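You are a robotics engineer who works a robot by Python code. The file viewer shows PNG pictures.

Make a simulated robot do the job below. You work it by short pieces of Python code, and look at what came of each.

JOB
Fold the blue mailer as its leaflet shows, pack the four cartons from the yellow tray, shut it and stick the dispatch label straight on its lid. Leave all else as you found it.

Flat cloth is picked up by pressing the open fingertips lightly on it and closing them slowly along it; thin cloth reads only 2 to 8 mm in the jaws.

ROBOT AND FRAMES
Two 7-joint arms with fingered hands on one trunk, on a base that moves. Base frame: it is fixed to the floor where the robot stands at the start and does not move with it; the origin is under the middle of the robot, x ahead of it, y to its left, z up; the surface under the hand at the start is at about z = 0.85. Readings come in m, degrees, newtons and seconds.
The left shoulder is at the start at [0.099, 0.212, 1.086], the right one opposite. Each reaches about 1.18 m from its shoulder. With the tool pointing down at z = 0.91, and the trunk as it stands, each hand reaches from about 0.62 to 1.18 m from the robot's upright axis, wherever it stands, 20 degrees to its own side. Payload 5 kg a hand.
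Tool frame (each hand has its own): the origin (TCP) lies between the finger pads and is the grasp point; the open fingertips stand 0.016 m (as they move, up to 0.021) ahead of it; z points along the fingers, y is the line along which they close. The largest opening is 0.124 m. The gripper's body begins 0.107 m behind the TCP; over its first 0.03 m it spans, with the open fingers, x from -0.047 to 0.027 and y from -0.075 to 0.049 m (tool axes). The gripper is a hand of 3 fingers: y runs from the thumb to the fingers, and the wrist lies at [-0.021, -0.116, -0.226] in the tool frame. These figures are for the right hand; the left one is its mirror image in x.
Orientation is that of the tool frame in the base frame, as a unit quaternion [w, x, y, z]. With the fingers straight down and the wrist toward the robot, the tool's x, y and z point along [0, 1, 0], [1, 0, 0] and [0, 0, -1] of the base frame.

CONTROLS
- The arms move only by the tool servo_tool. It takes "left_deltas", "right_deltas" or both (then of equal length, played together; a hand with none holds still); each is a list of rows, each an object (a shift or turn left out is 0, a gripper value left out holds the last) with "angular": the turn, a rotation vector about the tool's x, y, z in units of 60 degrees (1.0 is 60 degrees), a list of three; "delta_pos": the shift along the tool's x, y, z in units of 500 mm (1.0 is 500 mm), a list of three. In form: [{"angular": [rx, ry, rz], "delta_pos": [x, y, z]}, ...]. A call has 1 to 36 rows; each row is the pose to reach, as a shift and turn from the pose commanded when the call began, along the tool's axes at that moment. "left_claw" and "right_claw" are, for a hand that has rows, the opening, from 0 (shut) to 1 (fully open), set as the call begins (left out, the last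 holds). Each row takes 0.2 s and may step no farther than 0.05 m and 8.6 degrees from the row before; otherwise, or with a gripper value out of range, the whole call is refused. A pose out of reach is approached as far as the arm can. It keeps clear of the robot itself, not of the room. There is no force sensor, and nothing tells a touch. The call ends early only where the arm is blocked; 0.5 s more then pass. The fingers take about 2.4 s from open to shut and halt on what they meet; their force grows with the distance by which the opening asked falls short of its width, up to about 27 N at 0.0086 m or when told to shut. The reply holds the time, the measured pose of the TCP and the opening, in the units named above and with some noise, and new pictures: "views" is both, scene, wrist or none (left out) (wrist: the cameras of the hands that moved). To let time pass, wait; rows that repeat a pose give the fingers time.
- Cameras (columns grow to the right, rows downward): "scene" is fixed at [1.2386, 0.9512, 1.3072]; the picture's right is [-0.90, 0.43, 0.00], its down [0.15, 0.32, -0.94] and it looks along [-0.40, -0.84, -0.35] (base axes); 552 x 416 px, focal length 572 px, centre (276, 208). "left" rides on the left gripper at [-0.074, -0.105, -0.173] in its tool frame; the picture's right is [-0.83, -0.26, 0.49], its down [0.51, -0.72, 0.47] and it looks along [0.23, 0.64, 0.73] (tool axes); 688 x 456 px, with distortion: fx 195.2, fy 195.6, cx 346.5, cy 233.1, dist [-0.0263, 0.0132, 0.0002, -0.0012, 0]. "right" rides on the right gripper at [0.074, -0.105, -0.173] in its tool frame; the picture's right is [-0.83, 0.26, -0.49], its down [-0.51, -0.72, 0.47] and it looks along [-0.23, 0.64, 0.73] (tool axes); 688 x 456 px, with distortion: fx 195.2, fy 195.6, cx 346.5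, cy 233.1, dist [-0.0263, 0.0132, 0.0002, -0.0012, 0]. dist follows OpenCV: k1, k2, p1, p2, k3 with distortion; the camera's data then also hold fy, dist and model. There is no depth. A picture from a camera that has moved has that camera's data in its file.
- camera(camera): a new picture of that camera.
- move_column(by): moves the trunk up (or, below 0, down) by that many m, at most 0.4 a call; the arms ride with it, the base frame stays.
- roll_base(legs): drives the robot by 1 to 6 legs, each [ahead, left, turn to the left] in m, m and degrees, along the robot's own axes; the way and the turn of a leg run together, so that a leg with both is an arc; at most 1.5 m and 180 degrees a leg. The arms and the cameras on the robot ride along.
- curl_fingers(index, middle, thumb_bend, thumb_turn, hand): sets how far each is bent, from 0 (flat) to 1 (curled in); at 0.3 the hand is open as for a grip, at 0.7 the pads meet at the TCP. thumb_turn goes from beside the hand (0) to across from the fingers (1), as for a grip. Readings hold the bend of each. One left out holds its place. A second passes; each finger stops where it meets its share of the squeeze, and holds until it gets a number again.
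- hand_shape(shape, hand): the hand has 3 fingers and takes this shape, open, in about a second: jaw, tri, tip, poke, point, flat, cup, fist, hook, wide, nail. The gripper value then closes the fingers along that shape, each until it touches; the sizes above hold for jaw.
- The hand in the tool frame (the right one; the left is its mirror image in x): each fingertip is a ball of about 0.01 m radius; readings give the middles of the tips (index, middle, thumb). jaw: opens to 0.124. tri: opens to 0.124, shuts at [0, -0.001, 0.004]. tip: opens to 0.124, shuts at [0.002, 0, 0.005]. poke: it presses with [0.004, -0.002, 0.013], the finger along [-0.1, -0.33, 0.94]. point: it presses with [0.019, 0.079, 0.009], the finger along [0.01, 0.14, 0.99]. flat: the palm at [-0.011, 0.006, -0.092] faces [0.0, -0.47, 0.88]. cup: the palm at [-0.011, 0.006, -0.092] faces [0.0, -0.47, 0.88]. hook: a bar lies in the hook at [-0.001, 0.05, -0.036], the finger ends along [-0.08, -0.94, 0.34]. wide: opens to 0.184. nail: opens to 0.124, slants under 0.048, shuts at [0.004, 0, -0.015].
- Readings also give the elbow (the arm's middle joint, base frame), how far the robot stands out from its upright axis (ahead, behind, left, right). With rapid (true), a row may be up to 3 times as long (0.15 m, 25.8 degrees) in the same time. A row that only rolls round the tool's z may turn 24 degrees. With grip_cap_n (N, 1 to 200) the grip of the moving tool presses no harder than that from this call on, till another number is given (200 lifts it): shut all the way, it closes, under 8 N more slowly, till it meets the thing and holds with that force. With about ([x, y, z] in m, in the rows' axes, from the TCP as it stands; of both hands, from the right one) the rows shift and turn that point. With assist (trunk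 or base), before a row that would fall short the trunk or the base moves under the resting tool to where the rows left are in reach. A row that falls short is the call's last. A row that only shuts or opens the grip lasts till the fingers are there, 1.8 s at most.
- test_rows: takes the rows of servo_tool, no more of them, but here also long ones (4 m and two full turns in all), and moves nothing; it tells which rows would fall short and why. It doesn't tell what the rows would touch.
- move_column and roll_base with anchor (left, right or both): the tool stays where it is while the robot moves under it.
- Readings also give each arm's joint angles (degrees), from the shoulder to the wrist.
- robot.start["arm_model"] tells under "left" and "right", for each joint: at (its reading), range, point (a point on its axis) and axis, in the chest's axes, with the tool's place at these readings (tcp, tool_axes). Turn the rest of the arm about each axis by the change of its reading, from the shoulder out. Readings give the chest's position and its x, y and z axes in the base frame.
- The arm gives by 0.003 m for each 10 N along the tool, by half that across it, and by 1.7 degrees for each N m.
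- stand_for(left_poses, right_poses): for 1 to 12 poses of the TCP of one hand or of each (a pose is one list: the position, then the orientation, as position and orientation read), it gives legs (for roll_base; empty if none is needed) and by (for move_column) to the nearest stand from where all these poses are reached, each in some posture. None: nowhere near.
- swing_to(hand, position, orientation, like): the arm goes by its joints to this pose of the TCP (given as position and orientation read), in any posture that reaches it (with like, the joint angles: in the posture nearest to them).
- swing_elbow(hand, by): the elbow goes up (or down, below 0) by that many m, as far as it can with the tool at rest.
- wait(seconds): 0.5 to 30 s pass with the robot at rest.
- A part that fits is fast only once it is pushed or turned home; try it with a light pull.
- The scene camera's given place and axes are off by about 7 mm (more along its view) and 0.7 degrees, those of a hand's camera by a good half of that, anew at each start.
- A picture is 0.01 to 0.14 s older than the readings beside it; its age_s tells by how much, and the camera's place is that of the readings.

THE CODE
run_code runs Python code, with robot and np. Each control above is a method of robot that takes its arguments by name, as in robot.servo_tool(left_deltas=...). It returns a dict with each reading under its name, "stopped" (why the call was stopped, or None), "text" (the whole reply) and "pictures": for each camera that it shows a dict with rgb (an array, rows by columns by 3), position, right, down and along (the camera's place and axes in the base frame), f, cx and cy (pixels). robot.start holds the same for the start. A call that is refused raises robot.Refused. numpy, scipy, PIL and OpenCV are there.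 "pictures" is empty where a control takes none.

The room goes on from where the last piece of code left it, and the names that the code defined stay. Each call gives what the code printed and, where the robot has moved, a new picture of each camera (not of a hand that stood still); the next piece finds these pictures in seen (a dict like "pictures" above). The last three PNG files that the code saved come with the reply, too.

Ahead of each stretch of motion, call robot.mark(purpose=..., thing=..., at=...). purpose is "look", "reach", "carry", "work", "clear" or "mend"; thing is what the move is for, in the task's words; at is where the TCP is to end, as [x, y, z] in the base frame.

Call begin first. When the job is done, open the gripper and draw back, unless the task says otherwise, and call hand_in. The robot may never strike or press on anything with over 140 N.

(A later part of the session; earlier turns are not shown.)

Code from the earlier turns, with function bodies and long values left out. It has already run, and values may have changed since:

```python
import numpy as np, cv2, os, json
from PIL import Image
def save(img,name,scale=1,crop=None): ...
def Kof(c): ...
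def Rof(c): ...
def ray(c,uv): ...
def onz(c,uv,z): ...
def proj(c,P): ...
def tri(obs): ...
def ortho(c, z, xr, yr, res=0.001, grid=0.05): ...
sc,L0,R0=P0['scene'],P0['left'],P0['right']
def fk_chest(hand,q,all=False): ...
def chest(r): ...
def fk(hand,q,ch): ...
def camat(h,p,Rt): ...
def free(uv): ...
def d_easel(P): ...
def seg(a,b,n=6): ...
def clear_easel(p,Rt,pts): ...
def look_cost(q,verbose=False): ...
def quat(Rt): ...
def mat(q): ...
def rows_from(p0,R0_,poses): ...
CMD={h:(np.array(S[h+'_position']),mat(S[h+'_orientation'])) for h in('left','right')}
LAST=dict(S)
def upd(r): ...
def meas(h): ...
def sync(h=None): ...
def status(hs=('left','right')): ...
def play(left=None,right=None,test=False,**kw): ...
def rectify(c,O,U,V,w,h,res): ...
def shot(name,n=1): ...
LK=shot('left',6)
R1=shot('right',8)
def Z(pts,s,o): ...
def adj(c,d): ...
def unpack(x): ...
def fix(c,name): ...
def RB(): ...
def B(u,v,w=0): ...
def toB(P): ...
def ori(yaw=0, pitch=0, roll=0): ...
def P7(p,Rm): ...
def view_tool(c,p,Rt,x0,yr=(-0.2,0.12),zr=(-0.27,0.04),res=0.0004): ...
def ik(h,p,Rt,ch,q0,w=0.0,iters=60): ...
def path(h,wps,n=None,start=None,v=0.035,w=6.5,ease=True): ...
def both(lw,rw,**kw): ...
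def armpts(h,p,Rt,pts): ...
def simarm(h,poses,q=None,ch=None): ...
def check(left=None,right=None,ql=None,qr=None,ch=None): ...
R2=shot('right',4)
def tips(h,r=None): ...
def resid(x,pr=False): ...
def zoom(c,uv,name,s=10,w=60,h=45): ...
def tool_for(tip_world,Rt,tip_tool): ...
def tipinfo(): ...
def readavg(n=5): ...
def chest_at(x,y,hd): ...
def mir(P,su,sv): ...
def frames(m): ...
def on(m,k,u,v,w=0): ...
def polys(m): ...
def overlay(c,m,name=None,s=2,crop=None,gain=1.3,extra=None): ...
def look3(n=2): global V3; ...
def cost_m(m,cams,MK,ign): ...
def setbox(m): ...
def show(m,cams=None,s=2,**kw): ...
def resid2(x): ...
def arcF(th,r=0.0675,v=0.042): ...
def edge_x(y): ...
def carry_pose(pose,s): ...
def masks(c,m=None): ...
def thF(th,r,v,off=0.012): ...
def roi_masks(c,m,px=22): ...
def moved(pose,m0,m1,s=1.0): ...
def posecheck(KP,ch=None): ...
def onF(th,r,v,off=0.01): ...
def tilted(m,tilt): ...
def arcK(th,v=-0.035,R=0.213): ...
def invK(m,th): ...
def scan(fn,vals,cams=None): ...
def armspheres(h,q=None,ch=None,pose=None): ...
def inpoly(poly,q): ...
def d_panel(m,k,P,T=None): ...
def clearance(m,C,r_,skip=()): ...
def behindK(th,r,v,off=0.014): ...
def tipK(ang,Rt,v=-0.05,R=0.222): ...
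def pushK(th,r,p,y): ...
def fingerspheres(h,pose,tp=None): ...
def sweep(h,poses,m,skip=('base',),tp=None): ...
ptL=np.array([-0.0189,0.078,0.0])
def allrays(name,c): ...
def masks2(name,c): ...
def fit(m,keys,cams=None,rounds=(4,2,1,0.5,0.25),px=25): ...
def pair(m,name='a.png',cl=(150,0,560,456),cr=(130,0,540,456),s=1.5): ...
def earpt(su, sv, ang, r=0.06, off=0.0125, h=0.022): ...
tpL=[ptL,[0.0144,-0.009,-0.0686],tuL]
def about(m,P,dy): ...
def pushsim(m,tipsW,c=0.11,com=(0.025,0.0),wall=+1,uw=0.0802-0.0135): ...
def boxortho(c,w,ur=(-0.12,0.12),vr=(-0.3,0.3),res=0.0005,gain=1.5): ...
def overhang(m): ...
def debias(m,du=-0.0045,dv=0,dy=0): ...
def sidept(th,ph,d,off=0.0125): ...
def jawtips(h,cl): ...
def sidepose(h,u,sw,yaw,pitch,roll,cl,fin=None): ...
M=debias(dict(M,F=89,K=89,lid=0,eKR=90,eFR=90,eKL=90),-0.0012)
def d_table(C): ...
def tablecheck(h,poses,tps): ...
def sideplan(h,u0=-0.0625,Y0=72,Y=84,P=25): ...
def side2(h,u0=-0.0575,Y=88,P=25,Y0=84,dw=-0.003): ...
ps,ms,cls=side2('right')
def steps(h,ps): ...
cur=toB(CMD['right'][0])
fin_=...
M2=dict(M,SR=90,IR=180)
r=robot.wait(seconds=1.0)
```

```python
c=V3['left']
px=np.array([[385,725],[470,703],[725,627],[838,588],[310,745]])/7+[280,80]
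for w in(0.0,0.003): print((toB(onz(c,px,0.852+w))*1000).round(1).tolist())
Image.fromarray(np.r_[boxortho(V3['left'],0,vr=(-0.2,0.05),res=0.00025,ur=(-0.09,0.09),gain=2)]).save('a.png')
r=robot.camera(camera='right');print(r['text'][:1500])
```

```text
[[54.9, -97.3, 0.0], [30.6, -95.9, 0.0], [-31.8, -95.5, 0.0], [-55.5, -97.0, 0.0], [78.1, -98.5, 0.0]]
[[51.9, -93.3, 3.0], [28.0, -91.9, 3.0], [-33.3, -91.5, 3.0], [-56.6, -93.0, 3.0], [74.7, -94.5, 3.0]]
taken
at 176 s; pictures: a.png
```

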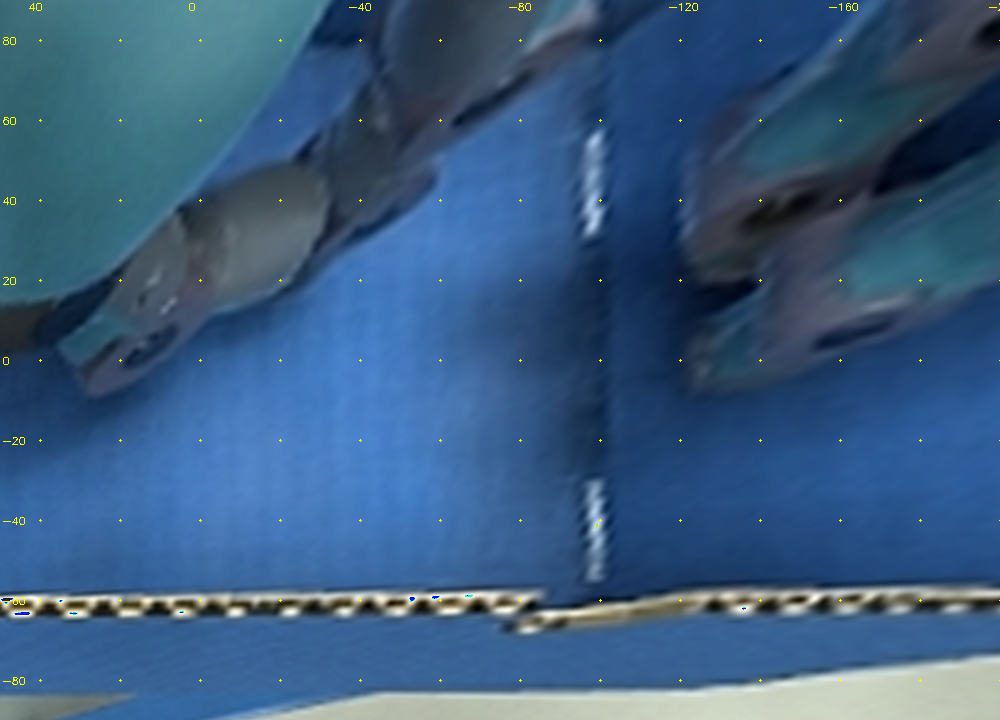

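```python
r=robot.wait(seconds=0.7);upd(r);status(('right',));tipinfo();print(r['text'])
```

```text
t 176.4 stopped None
right [ 0.5119 -0.2904  0.886 ] err mm [ 0.8 -1.4  1. ] deg [-0.1  0.  -0.3] gap 0.0246 q [81.9, 46.7, -26.2, 100.1, 93.0, -96.3, -44.8] elbow [0.1507, -0.5486, 0.8984] bend [0.59, 0.58, 0.69, 1.0]
left tool [[-0.0189, 0.0772, 0.0016], [0.0141, -0.0088, -0.0692], [-0.0227, 0.0369, -0.0332]] box [[19.5, -10.5, 7.6], [7.3, 85.3, 72.1], [-3.3, 25.6, 39.6]]
right tool [[0.0074, 0.0277, 0.0039], [-0.0165, 0.0291, 0.004], [0.0003, -0.0107, 0.0031]] box [[-14.0, -90.0, 30.0], [9.9, -88.8, 29.9], [-7.1, -128.5, 30.9]]
t: 176.4
left_position: [0.5482, -0.1095, 0.8558]
left_orientation: [0.034, 0.986, 0.161, 0.001]
left_finger_gap: 0.0
left_shape: point
left_bend: [0.28, 1.0, 0.99, 0.87]
left_fingertips: [[-0.0189, 0.0772, 0.0016], [0.0141, -0.0088, -0.0692], [-0.0227, 0.0369, -0.0332]]
left_joint angles: [125.0, 33.2, -94.2, 102.1, 88.6, -45.1, 1.5]
left_elbow: [0.3643, 0.4328, 1.106]
right_position: [0.5119, -0.2904, 0.886]
right_orientation: [0.0, 0.082, 0.997, -0.001]
right_finger_gap: 0.0246
right_shape: jaw
right_bend: [0.59, 0.58, 0.69, 1.0]
right_fingertips: [[0.0074, 0.0277, 0.0039], [-0.0165, 0.0291, 0.004], [0.0003, -0.0107, 0.0031]]
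right_joint angles: [81.9, 46.7, -26.2, 100.1, 93.0, -96.3, -44.8]
right_elbow: [0.1507, -0.5486, 0.8984]
trunk travel left (down, up): [-0.297, 0.267]
robot x, y, heading: [-0.1789, 0.0231, -3.4]
stands out: [0.779, 0.295, 0.521, 0.645]
chest position: [-0.0999, 0.0156, 1.1195]
chest axes: [[0.8174, -0.052, -0.5737], [0.0634, 0.998, -0.0002], [0.5726, -0.0362, 0.819]]
at 176 s; pictures: scene, left
```

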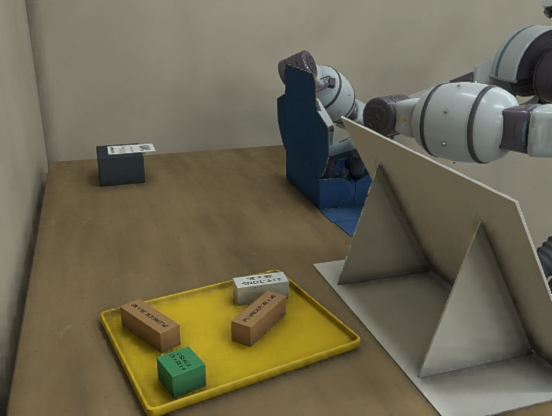

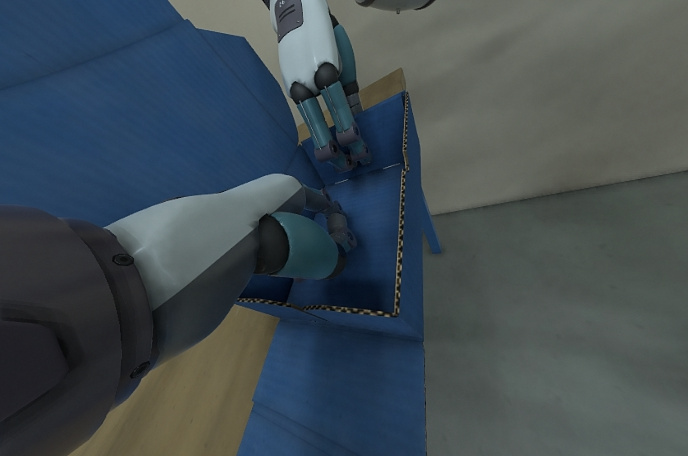

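```python
r=robot.curl_fingers(index=0.74,middle=0.74,hand='right');upd(r);status(('right',));tipinfo()
look3(2)
save(np.clip(V3['left']['rgb']*1.8,0,255).astype(np.uint8),'a.png',6,(280,80,440,210))
```

```text
t 177.4 stopped None
right [ 0.5102 -0.2901  0.8877] err mm [-0.9 -1.1  2.7] deg [ 0.4 -0.3 -0.2] gap 0.0247 q [81.8, 46.7, -25.9, 100.1, 93.3, -96.0, -45.0] elbow [0.1507, -0.5486, 0.8984] bend [0.56, 0.57, 0.69, 1.0]
left tool [[-0.0186, 0.0775, 0.0001], [0.0141, -0.0088, -0.0692], [-0.0227, 0.0369, -0.0332]] box [[19.8, -9.5, 8.5], [7.2, 86.2, 71.8], [-3.4, 26.5, 39.1]]
right tool [[0.0093, 0.0284, 0.0081], [-0.0158, 0.0281, 0.0072], [0.0003, -0.0107, 0.0031]] box [[-17.7, -89.2, 27.8], [7.4, -89.6, 28.8], [-8.8, -128.4, 32.5]]
at 177 s; pictures: scene, a.png
```

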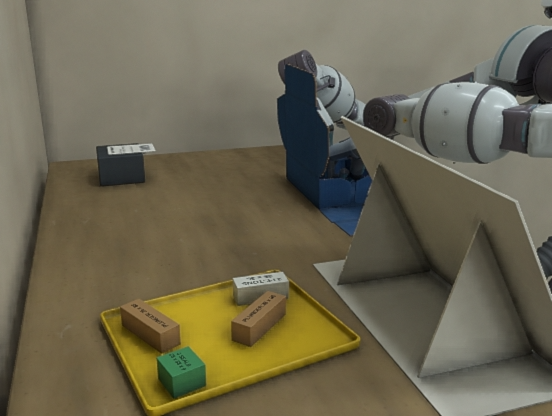

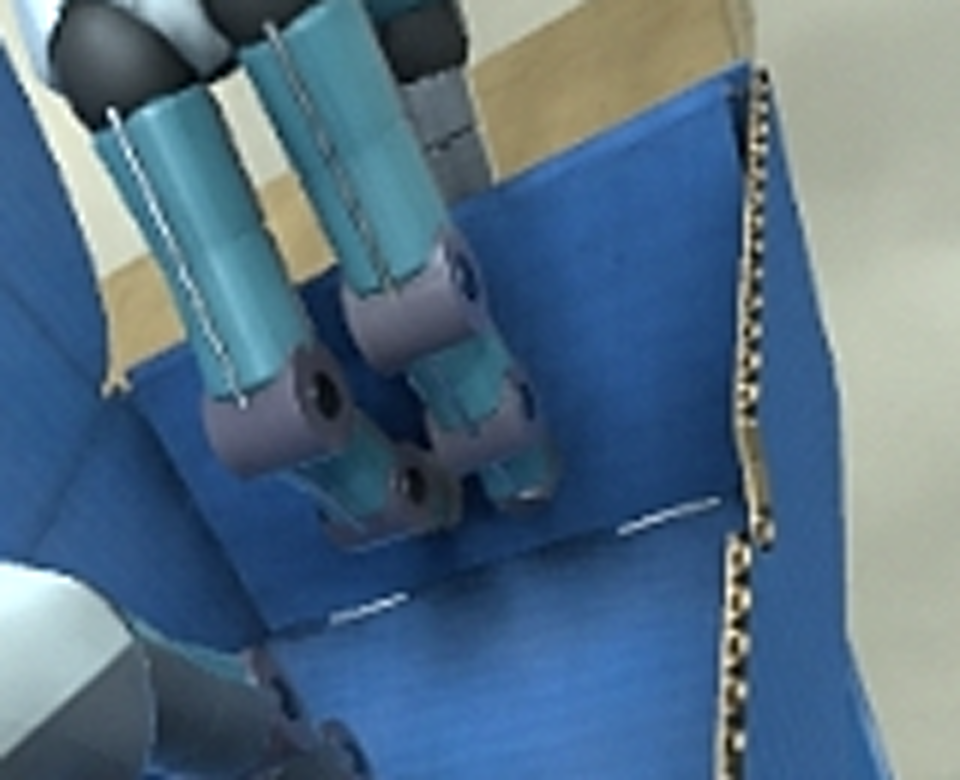

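```python
c0=toB(CMD['right'][0])
seq=[(B(c0[0],c0[1]-0.001*s,c0[2]-0.020*s),ori(90,-5*s,0)) for s in(0.25,0.5,0.75,1,1)]
r=play(right=seq);status(('right',));tipinfo()
look3(2)
save(np.clip(V3['left']['rgb']*1.8,0,255).astype(np.uint8),'a.png',6,(280,80,440,210))
```

```text
t 178.7 stopped None
right [ 0.5115 -0.2907  0.8859] err mm [ 0.5 -0.7 20.9] deg [ 1.2 -1.4 -0. ] gap 0.0261 q [83.2, 46.6, -28.0, 100.9, 90.3, -97.3, -44.3] elbow [0.156, -0.5483, 0.9037] bend [0.55, 0.57, 0.69, 1.0]
left tool [[-0.0176, 0.0789, -0.0009], [0.0141, -0.0088, -0.0692], [-0.0227, 0.0369, -0.0332]] box [[20.0, -9.5, 8.3], [5.7, 86.5, 71.0], [-4.8, 27.0, 38.1]]
right tool [[0.01, 0.0309, 0.0085], [-0.0162, 0.0286, 0.0056], [0.0003, -0.0107, 0.0031]] box [[-16.9, -87.8, 23.3], [9.3, -89.9, 26.9], [-7.4, -129.0, 31.5]]
at 179 s; pictures: scene, right, left, a.png
```

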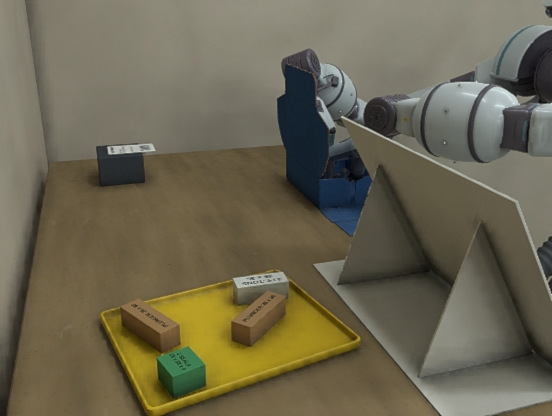

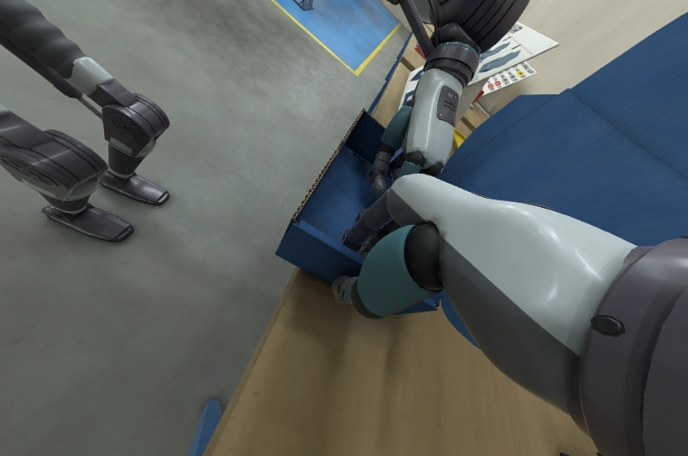

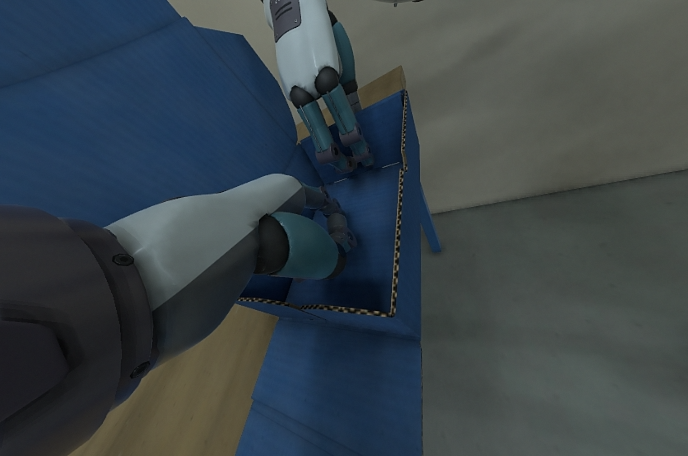

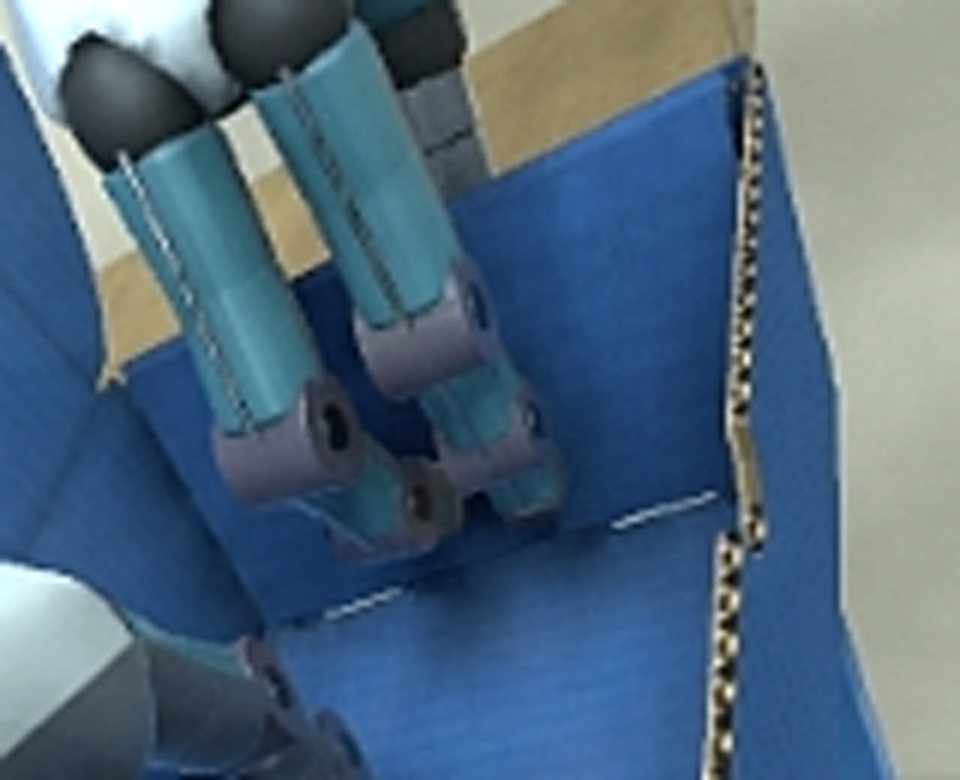

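```python
seq=[(B(c0[0],c0[1],w),ori(90,p,0)) for w,p in((0.024,-2),(0.033,2),(0.037,5),(0.038,7),(0.038,7),(0.038,7))]
r=play(right=seq);status();tipinfo()
look3(2)
save(np.clip(V3['left']['rgb']*1.8,0,255).astype(np.uint8),'a.png',6,(280,80,440,210))
save(np.clip(V3['right']['rgb']*1.6,0,255).astype(np.uint8),'b.png',5,(260,160,460,340))
```

```text
t 180.1 stopped None
left [ 0.5491 -0.1108  0.8559] err mm [ 3.8 -3.4 11.9] deg [-3.9 -0.6  0.7] gap 0.0001 q [125.0, 33.2, -94.2, 102.2, 88.6, -45.0, 1.5] elbow [0.3641, 0.4304, 1.1045] bend [0.29, 1.0, 0.99, 0.87]
right [ 0.5108 -0.2925  0.8849] err mm [-0.3 -3.5 -5.1] deg [-0.5  0.4  0. ] gap 0.0239 q [79.0, 46.8, -22.6, 99.0, 97.2, -93.9, -47.4] elbow [0.1402, -0.5528, 0.8849] bend [0.54, 0.57, 0.68, 1.0]
left tool [[-0.0186, 0.0764, 0.0001], [0.0141, -0.0088, -0.0692], [-0.0227, 0.0369, -0.0332]] box [[20.5, -10.7, 9.1], [8.5, 84.2, 72.2], [-2.2, 24.5, 39.7]]
right tool [[0.0113, 0.0292, 0.0089], [-0.0182, 0.0278, 0.0073], [0.001, -0.0082, 0.0022]] box [[-18.9, -90.0, 27.4], [10.7, -91.6, 28.7], [-8.5, -127.9, 29.8]]
at 180 s; pictures: scene, right, left, a.png, b.png
```

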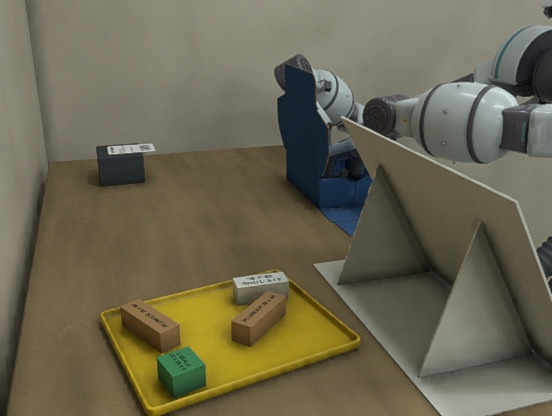

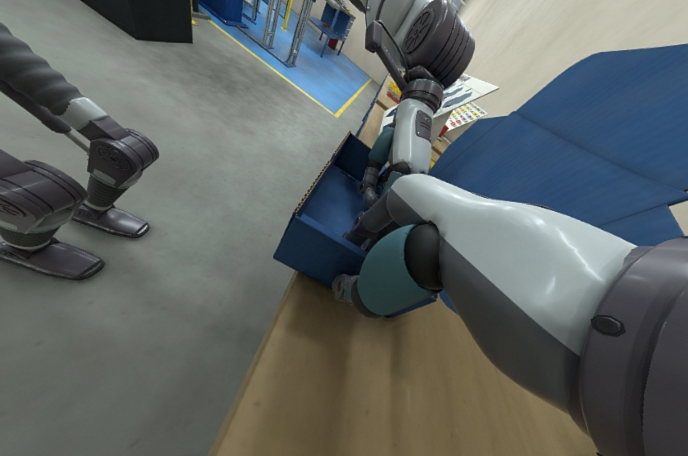

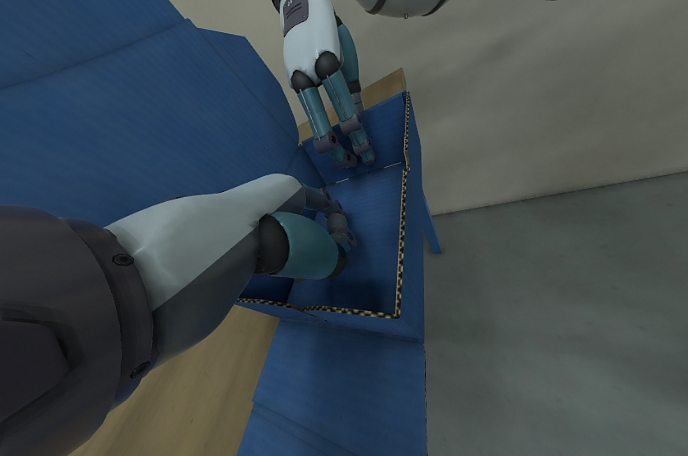

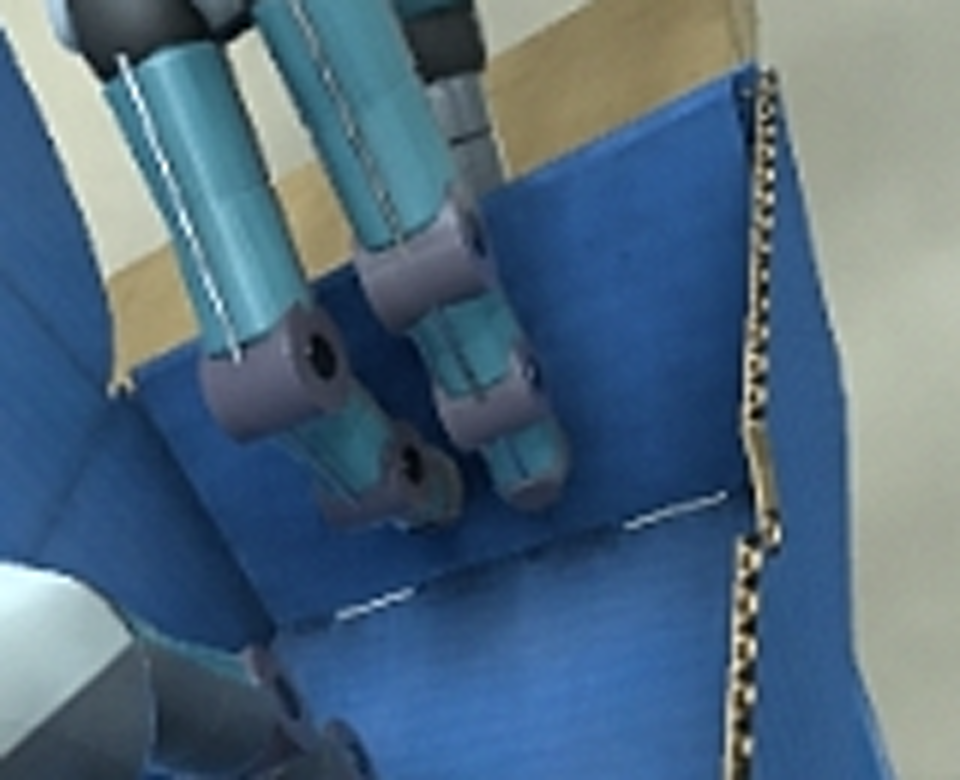

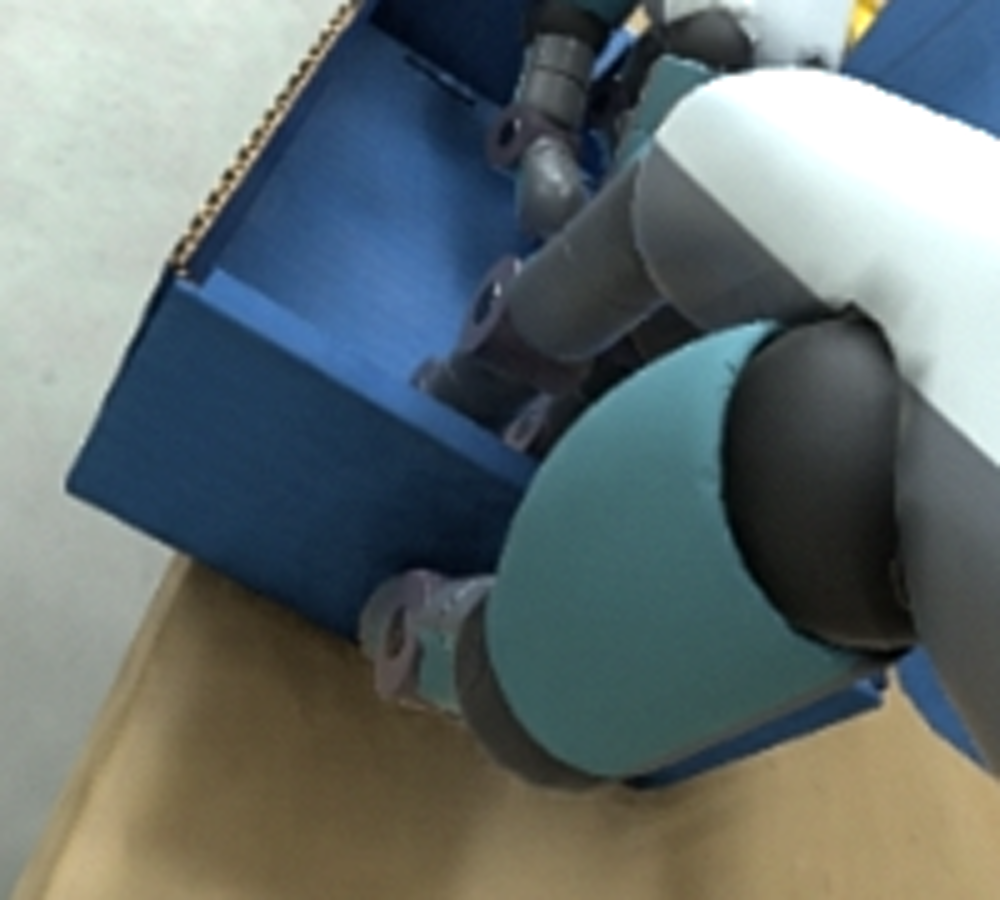

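```python
look3(8)
def enh(c,crop,s,g=1.8,gam=1.0):
    im=c['rgb'][crop[1]:crop[3],crop[0]:crop[2]].astype(float)*g
    im=255*(np.clip(im,0,255)/255)**gam
    return cv2.resize(im.astype(np.uint8),None,fx=s,fy=s,interpolation=cv2.INTER_LANCZOS4)
Image.fromarray(enh(V3['left'],(370,82,420,122),20,2.0)).save('a.png')
Image.fromarray(enh(V3['right'],(280,200,330,240),20,1.8)).save('b.png')
Image.fromarray(enh(V3['left'],(318,150,410,195),12,2.2)).save('c.png')
for k in('left','right'): print(k,toB(V3[k]['position']))
```

```text
left [-0.11906852  0.1350539   0.17463097]
right [-0.07627389 -0.23537002  0.19339543]
at 180 s; pictures: a.png, b.png, c.png
```

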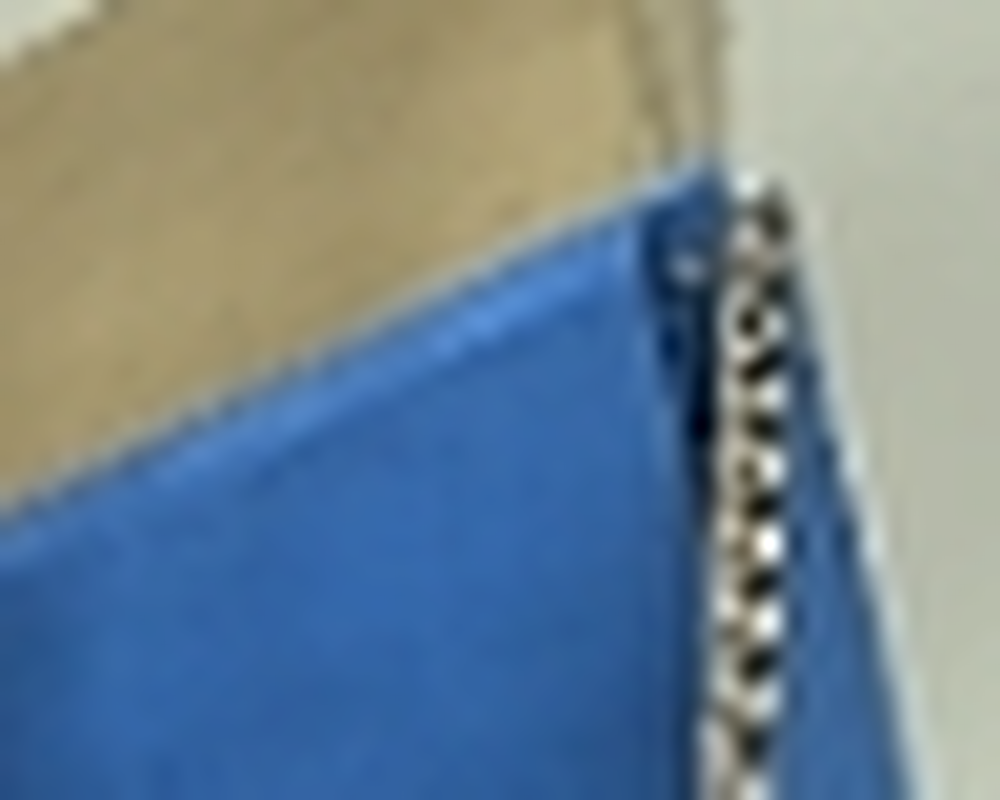

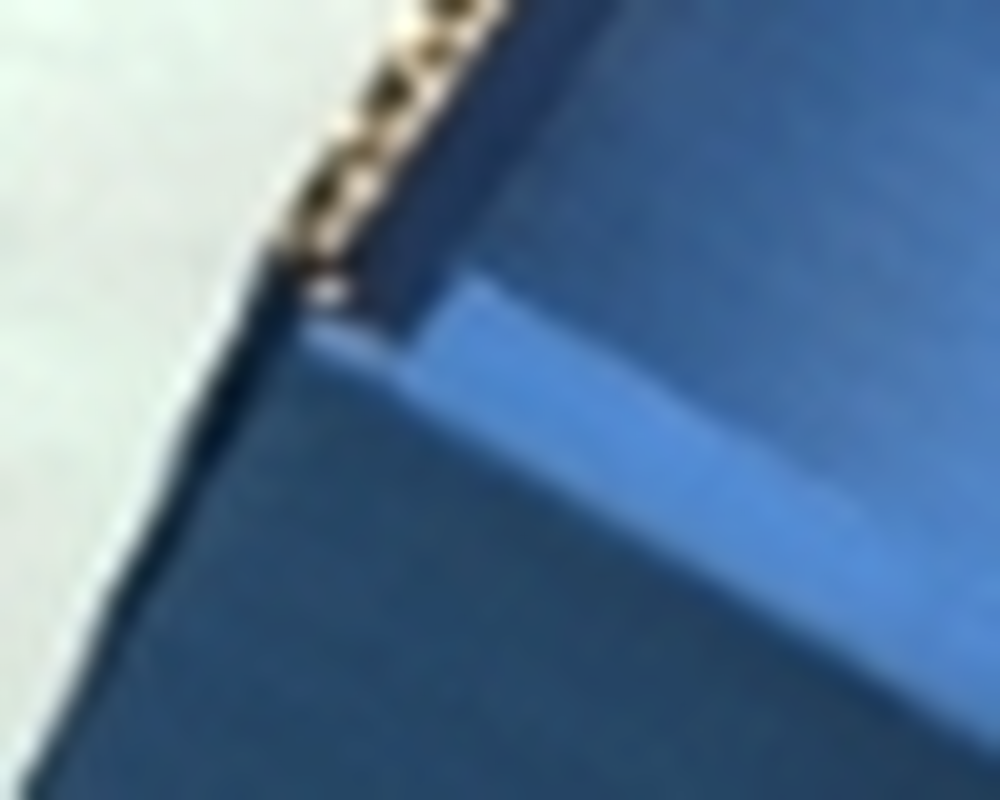

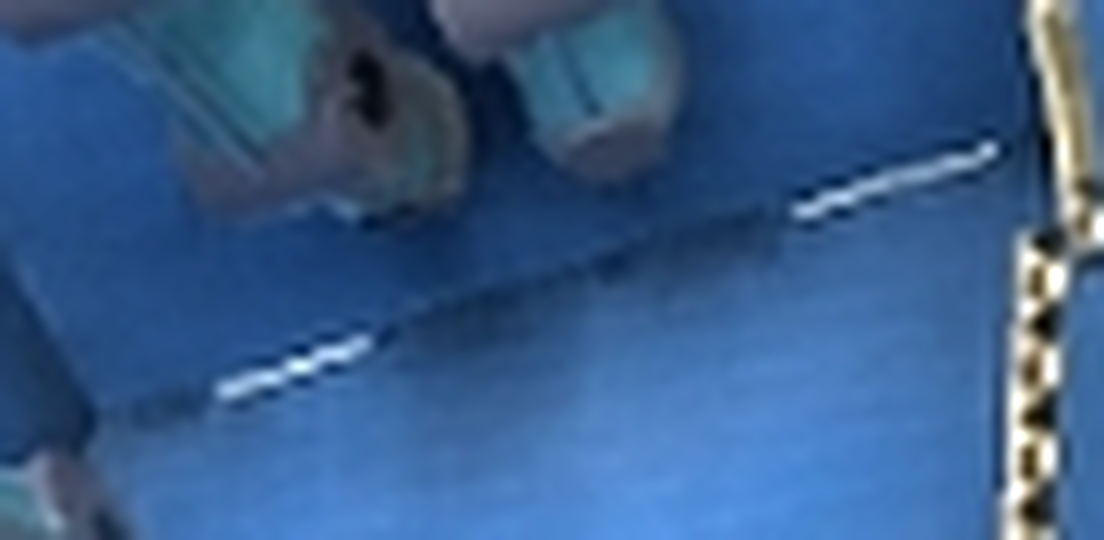

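```python
for nm in('LK','L0','R0','R1','R2'):
    c=globals()[nm];print(nm,type(c),c['rgb'].shape if isinstance(c,dict) and 'rgb' in c else list(c.keys()))
Image.fromarray(np.r_[np.c_[LK['rgb'].transpose(2,0,1),L0['rgb'].transpose(2,0,1)].transpose(1,2,0),np.c_[R1['rgb'].transpose(2,0,1),R2['rgb'].transpose(2,0,1)].transpose(1,2,0)]).save('a.png')
import glob;print(glob.glob('*.png'))
```

```text
LK <class 'dict'> (456, 688, 3)
L0 <class 'dict'> (456, 688, 3)
R0 <class 'dict'> (456, 688, 3)
R1 <class 'dict'> (456, 688, 3)
R2 <class 'dict'> (456, 688, 3)
['o_scene.png', 'leaf.png', 'ov_left.png', 'a.png', 'o_left.png', 'c.png', 's0_right.png', 's0_scene.png', 'ov_right.png', 'ov_scene.png', 'o_right.png', 'b.png', 's0_left.png']
at 180 s; pictures: a.png
```

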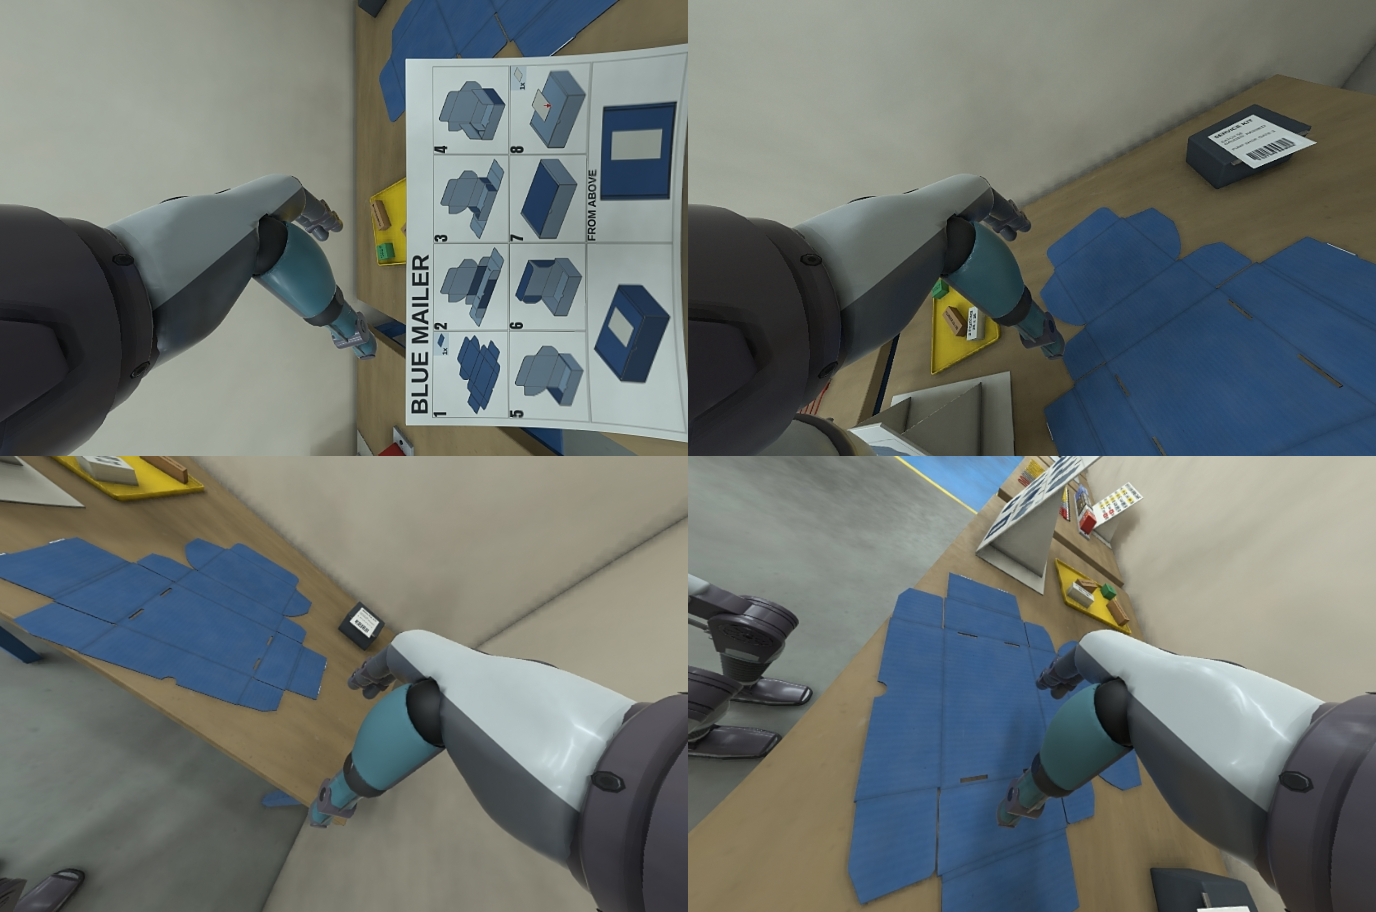

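View /tmp/leaf.png

```text
The path /tmp/leaf.png does not exist. Please provide a valid path.
```

```python
im=np.rot90(LK['rgb'][60:425,430:590],-1)
Image.fromarray(cv2.resize(np.ascontiguousarray(np.clip(im*1.3,0,255).astype(np.uint8)),None,fx=4,fy=4,interpolation=cv2.INTER_LANCZOS4)).save('a.png')
import os;print(os.getcwd())
```

```text
/workdir/runs/start0
at 180 s; pictures: a.png
```

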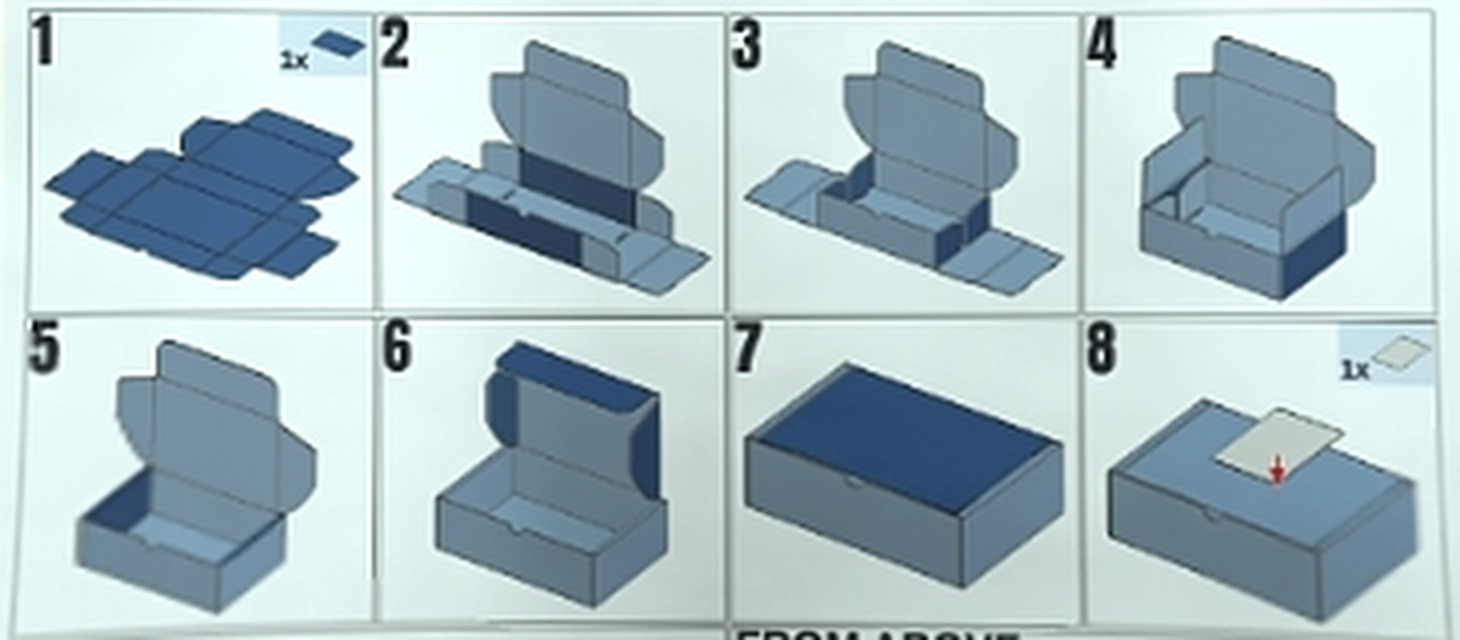

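```python
seq=[(B(c0[0],c0[1]-d,0.036),ori(90,7,0)) for d in(0.003,0.006,0.009,0.012,0.012)]
r=play(right=seq);status();tipinfo()
look3(2)
save(np.clip(V3['left']['rgb']*1.8,0,255).astype(np.uint8),'a.png',6,(280,80,440,210))
save(np.clip(V3['right']['rgb']*1.6,0,255).astype(np.uint8),'b.png',5,(260,160,460,340))
```

```text
t 181.3 stopped None
left [ 0.5487 -0.1087  0.8542] err mm [ 3.4 -1.3 10.2] deg [-3.7 -0.6  0.3] gap 0.0001 q [124.9, 33.1, -94.2, 102.1, 88.8, -45.2, 1.2] elbow [0.3662, 0.4318, 1.103] bend [0.28, 1.0, 0.99, 0.87]
right [ 0.5093 -0.2996  0.8869] err mm [ 0.1  1.2 -1.1] deg [-0.1  0.1  0.3] gap 0.023 q [78.4, 47.4, -21.9, 98.8, 97.9, -93.8, -48.3] elbow [0.1363, -0.5542, 0.8871] bend [0.52, 0.55, 0.73, 1.0]
left tool [[-0.0187, 0.0789, -0.0008], [0.0141, -0.0088, -0.0692], [-0.0227, 0.0369, -0.0332]] box [[20.3, -11.0, 8.3], [7.9, 86.1, 70.5], [-3.1, 26.4, 38.0]]
right tool [[0.012, 0.0315, 0.0096], [-0.0158, 0.0307, 0.0084], [0.0008, -0.0044, 0.0001]] box [[-20.0, -94.9, 29.2], [7.8, -95.7, 30.2], [-8.6, -131.6, 34.3]]
at 181 s; pictures: scene, right, a.png, b.png
```

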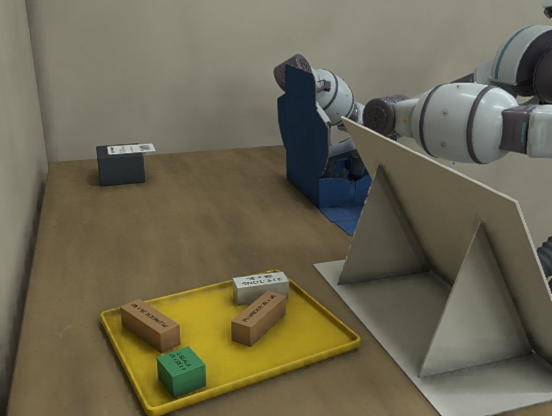

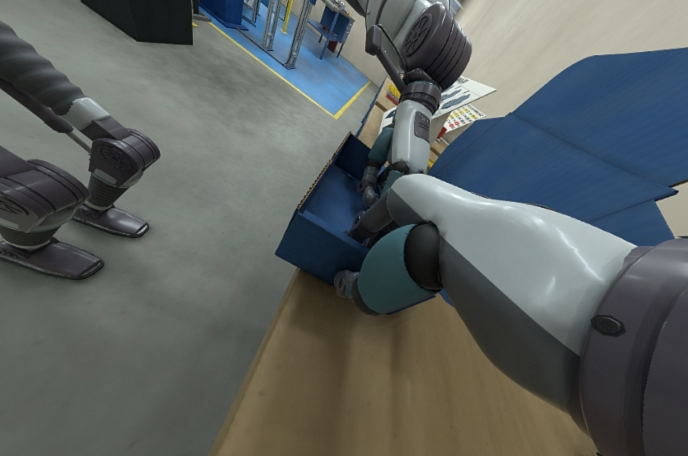

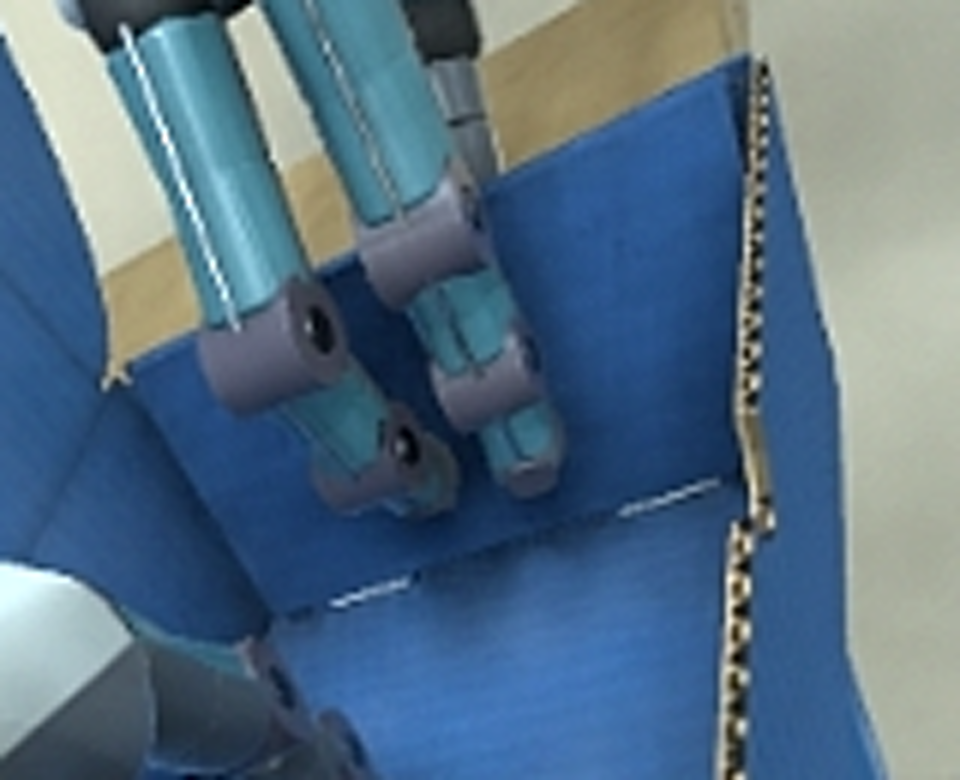

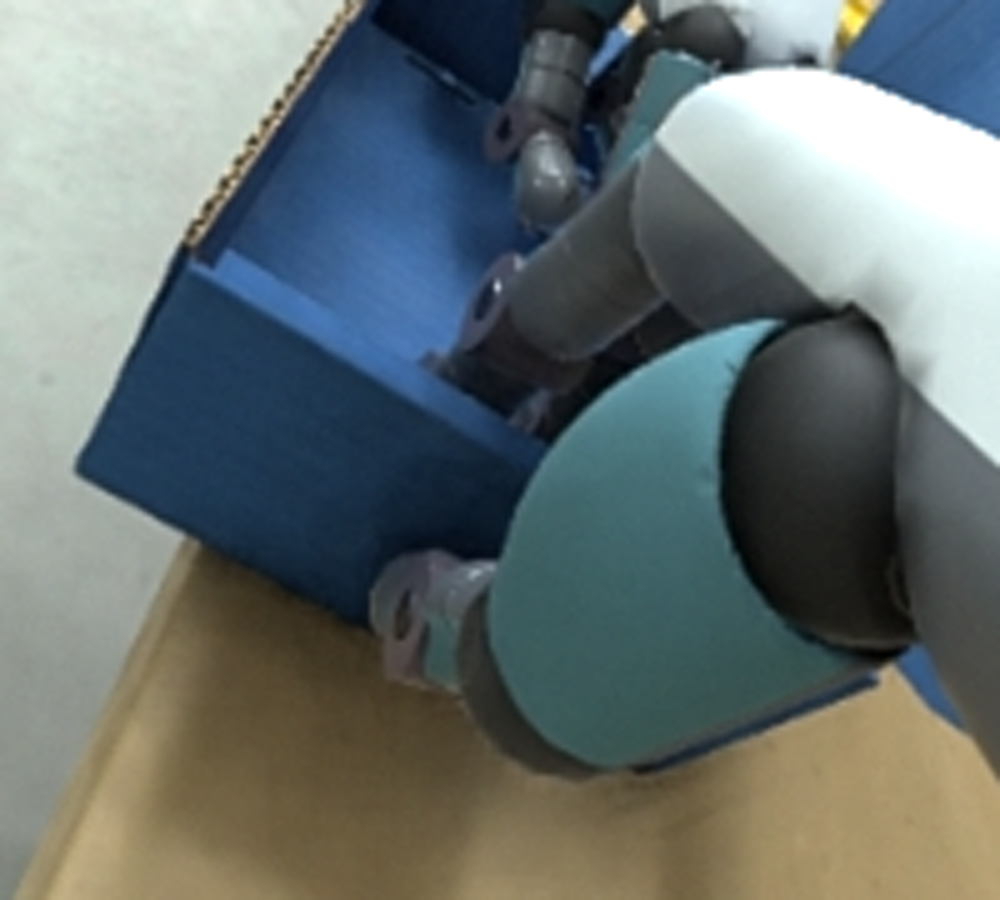

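```python
tpRnow=LAST['right_fingertips']
RL=ori(-76,17)
lw=[tool_for(B(0.024,-0.016,0.018),ori(-67,3),ptL),tool_for(B(0.046,-0.06,0.016),ori(-74,13),ptL),tool_for(B(0.05,-0.084,0.014),RL,ptL)]
a_=path('left',lw,v=0.02,ease=False)
push=[tool_for(B(0.05,-s,0.014),RL,ptL) for s in(0.092,0.099,0.105,0.111)]
sweep('left',a_+push,dict(M,SR=90,IR=165),skip=('base','IR'),tp=tpL)
check(a_+push,None)
C1,r1=armspheres('right');C2,r2=fingerspheres('right',meas('right'));CR=np.r_[C1,C2];rR=np.r_[r1,r2]
for q,e,pts,mg,p,Rt in simarm('left',a_+push):
    C1,r1=armspheres('left',q);C2,r2=fingerspheres('left',(p,Rt),tpL);CL=np.r_[C1,C2];rL=np.r_[r1,r2]
    D=np.linalg.norm(CL[:,None]-CR[None],axis=2)-rL[:,None]-rR[None];print(round(D.min(),3),np.unravel_index(D.argmin(),D.shape),end='; ')
play(left=a_+push,test=True);
```

```text
left [(0.029, 'lid', 14), (0.022, 'lid', 14), (0.013, 'lid', 14), (0.005, 'lid', 14), (0.0, 'lid', 14), (-0.003, 'lid', 14), (-0.003, 'lid', 14), (-0.003, 'lid', 14), (-0.003, 'lid', 14), (-0.004, 'eKR', 17)]
left n 10 err 0.0 margin 42 easel 0.088 @ 5 wall 0.556 table -0.011 q end [ 98.  19. -61.  88.  85. -57. -27.] elbow [0.36 0.32 0.91]
arm-arm 0.023 @ 9
0.065 (np.int64(17), np.int64(18)); 0.058 (np.int64(17), np.int64(18)); 0.048 (np.int64(17), np.int64(18)); 0.039 (np.int64(17), np.int64(18)); 0.031 (np.int64(17), np.int64(18)); 0.027 (np.int64(17), np.int64(18)); 0.025 (np.int64(17), np.int64(18)); 0.025 (np.int64(17), np.int64(18)); 0.025 (np.int64(19), np.int64(18)); 0.021 (np.int64(19), np.int64(18)); every row is in reach
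left fingertips at the last pose, as now bent (base frame): [[0.57, -0.294, 0.866], [0.594, -0.188, 0.905], [0.562, -0.245, 0.884]]
at 181 s; pictures: scene
```

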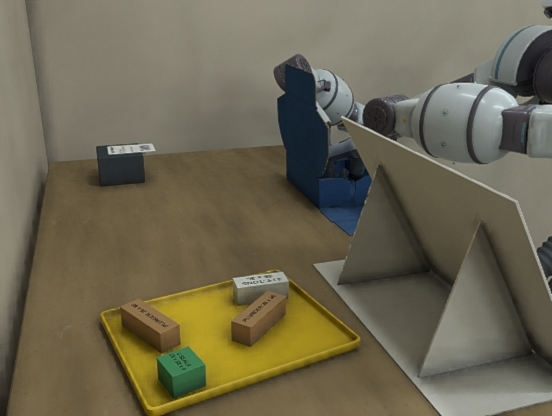

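```python
RL=ori(-69,17)
lw=[tool_for(B(0.023,-0.016,0.018),ori(-65,3),ptL),tool_for(B(0.039,-0.06,0.016),ori(-68,13),ptL),tool_for(B(0.042,-0.084,0.014),RL,ptL)]
a_=path('left',lw,v=0.022,ease=False)
push=[tool_for(B(0.042,-s,0.014),RL,ptL) for s in(0.092,0.099,0.105,0.110,0.110)]
sweep('left',a_+push,dict(M,SR=90,IR=165),skip=('base','IR','eKR'),tp=tpL)
rr_=[(B(c0[0],c0[1]-0.008,0.034),ori(90,7,0))]
robot.mark(purpose='work',thing='blue mailer',at=push[-1][0].tolist())
r=play(a_+push,rr_);status();tipinfo()
look3(2)
save(np.clip(V3['left']['rgb']*1.8,0,255).astype(np.uint8),'a.png',4,(260,110,480,320))
save(np.clip(V3['right']['rgb']*1.6,0,255).astype(np.uint8),'b.png',5,(260,160,460,340))
```

```text
left [(0.03, 'lid', 14), (0.025, 'lid', 14), (0.018, 'lid', 14), (0.016, 'lid', 14), (0.014, 'lid', 14), (0.014, 'lid', 14), (0.01, 'SR', 17), (0.004, 'SR', 17), (-0.001, 'SR', 17), (-0.001, 'SR', 17)]
t 183.8 stopped None
left [ 0.5684 -0.2131  0.8406] err mm [ 4.   0.5 -2.6] deg [-0.1  0.   0.2] gap 0.1189 q [117.2, 25.9, -89.7, 94.2, 91.4, -33.7, -10.6] elbow [0.3852, 0.3732, 1.0465] bend [0.29, 1.0, 0.99, 0.87]
right [ 0.5109 -0.2992  0.8873] err mm [ 1.1 -2.3  1.3] deg [-0.3  0.2 -0.2] gap 0.0177 q [78.5, 47.3, -22.0, 98.8, 97.6, -93.8, -47.9] elbow [0.1342, -0.5543, 0.8879] bend [0.53, 0.61, 0.75, 1.0]
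left tool [[-0.0187, 0.0767, 0.0003], [0.0141, -0.0088, -0.0692], [-0.0227, 0.0369, -0.0332]] box [[45.9, -107.7, 10.9], [39.6, -0.5, 52.1], [24.9, -64.5, 31.2]]
right tool [[0.0118, 0.0292, 0.0096], [-0.0166, 0.0226, 0.0056], [0.0023, -0.0009, 0.0]] box [[-18.1, -96.5, 29.2], [10.3, -103.6, 32.3], [-8.7, -127.5, 35.2]]
at 184 s; pictures: scene, right, left, a.png, b.png
```

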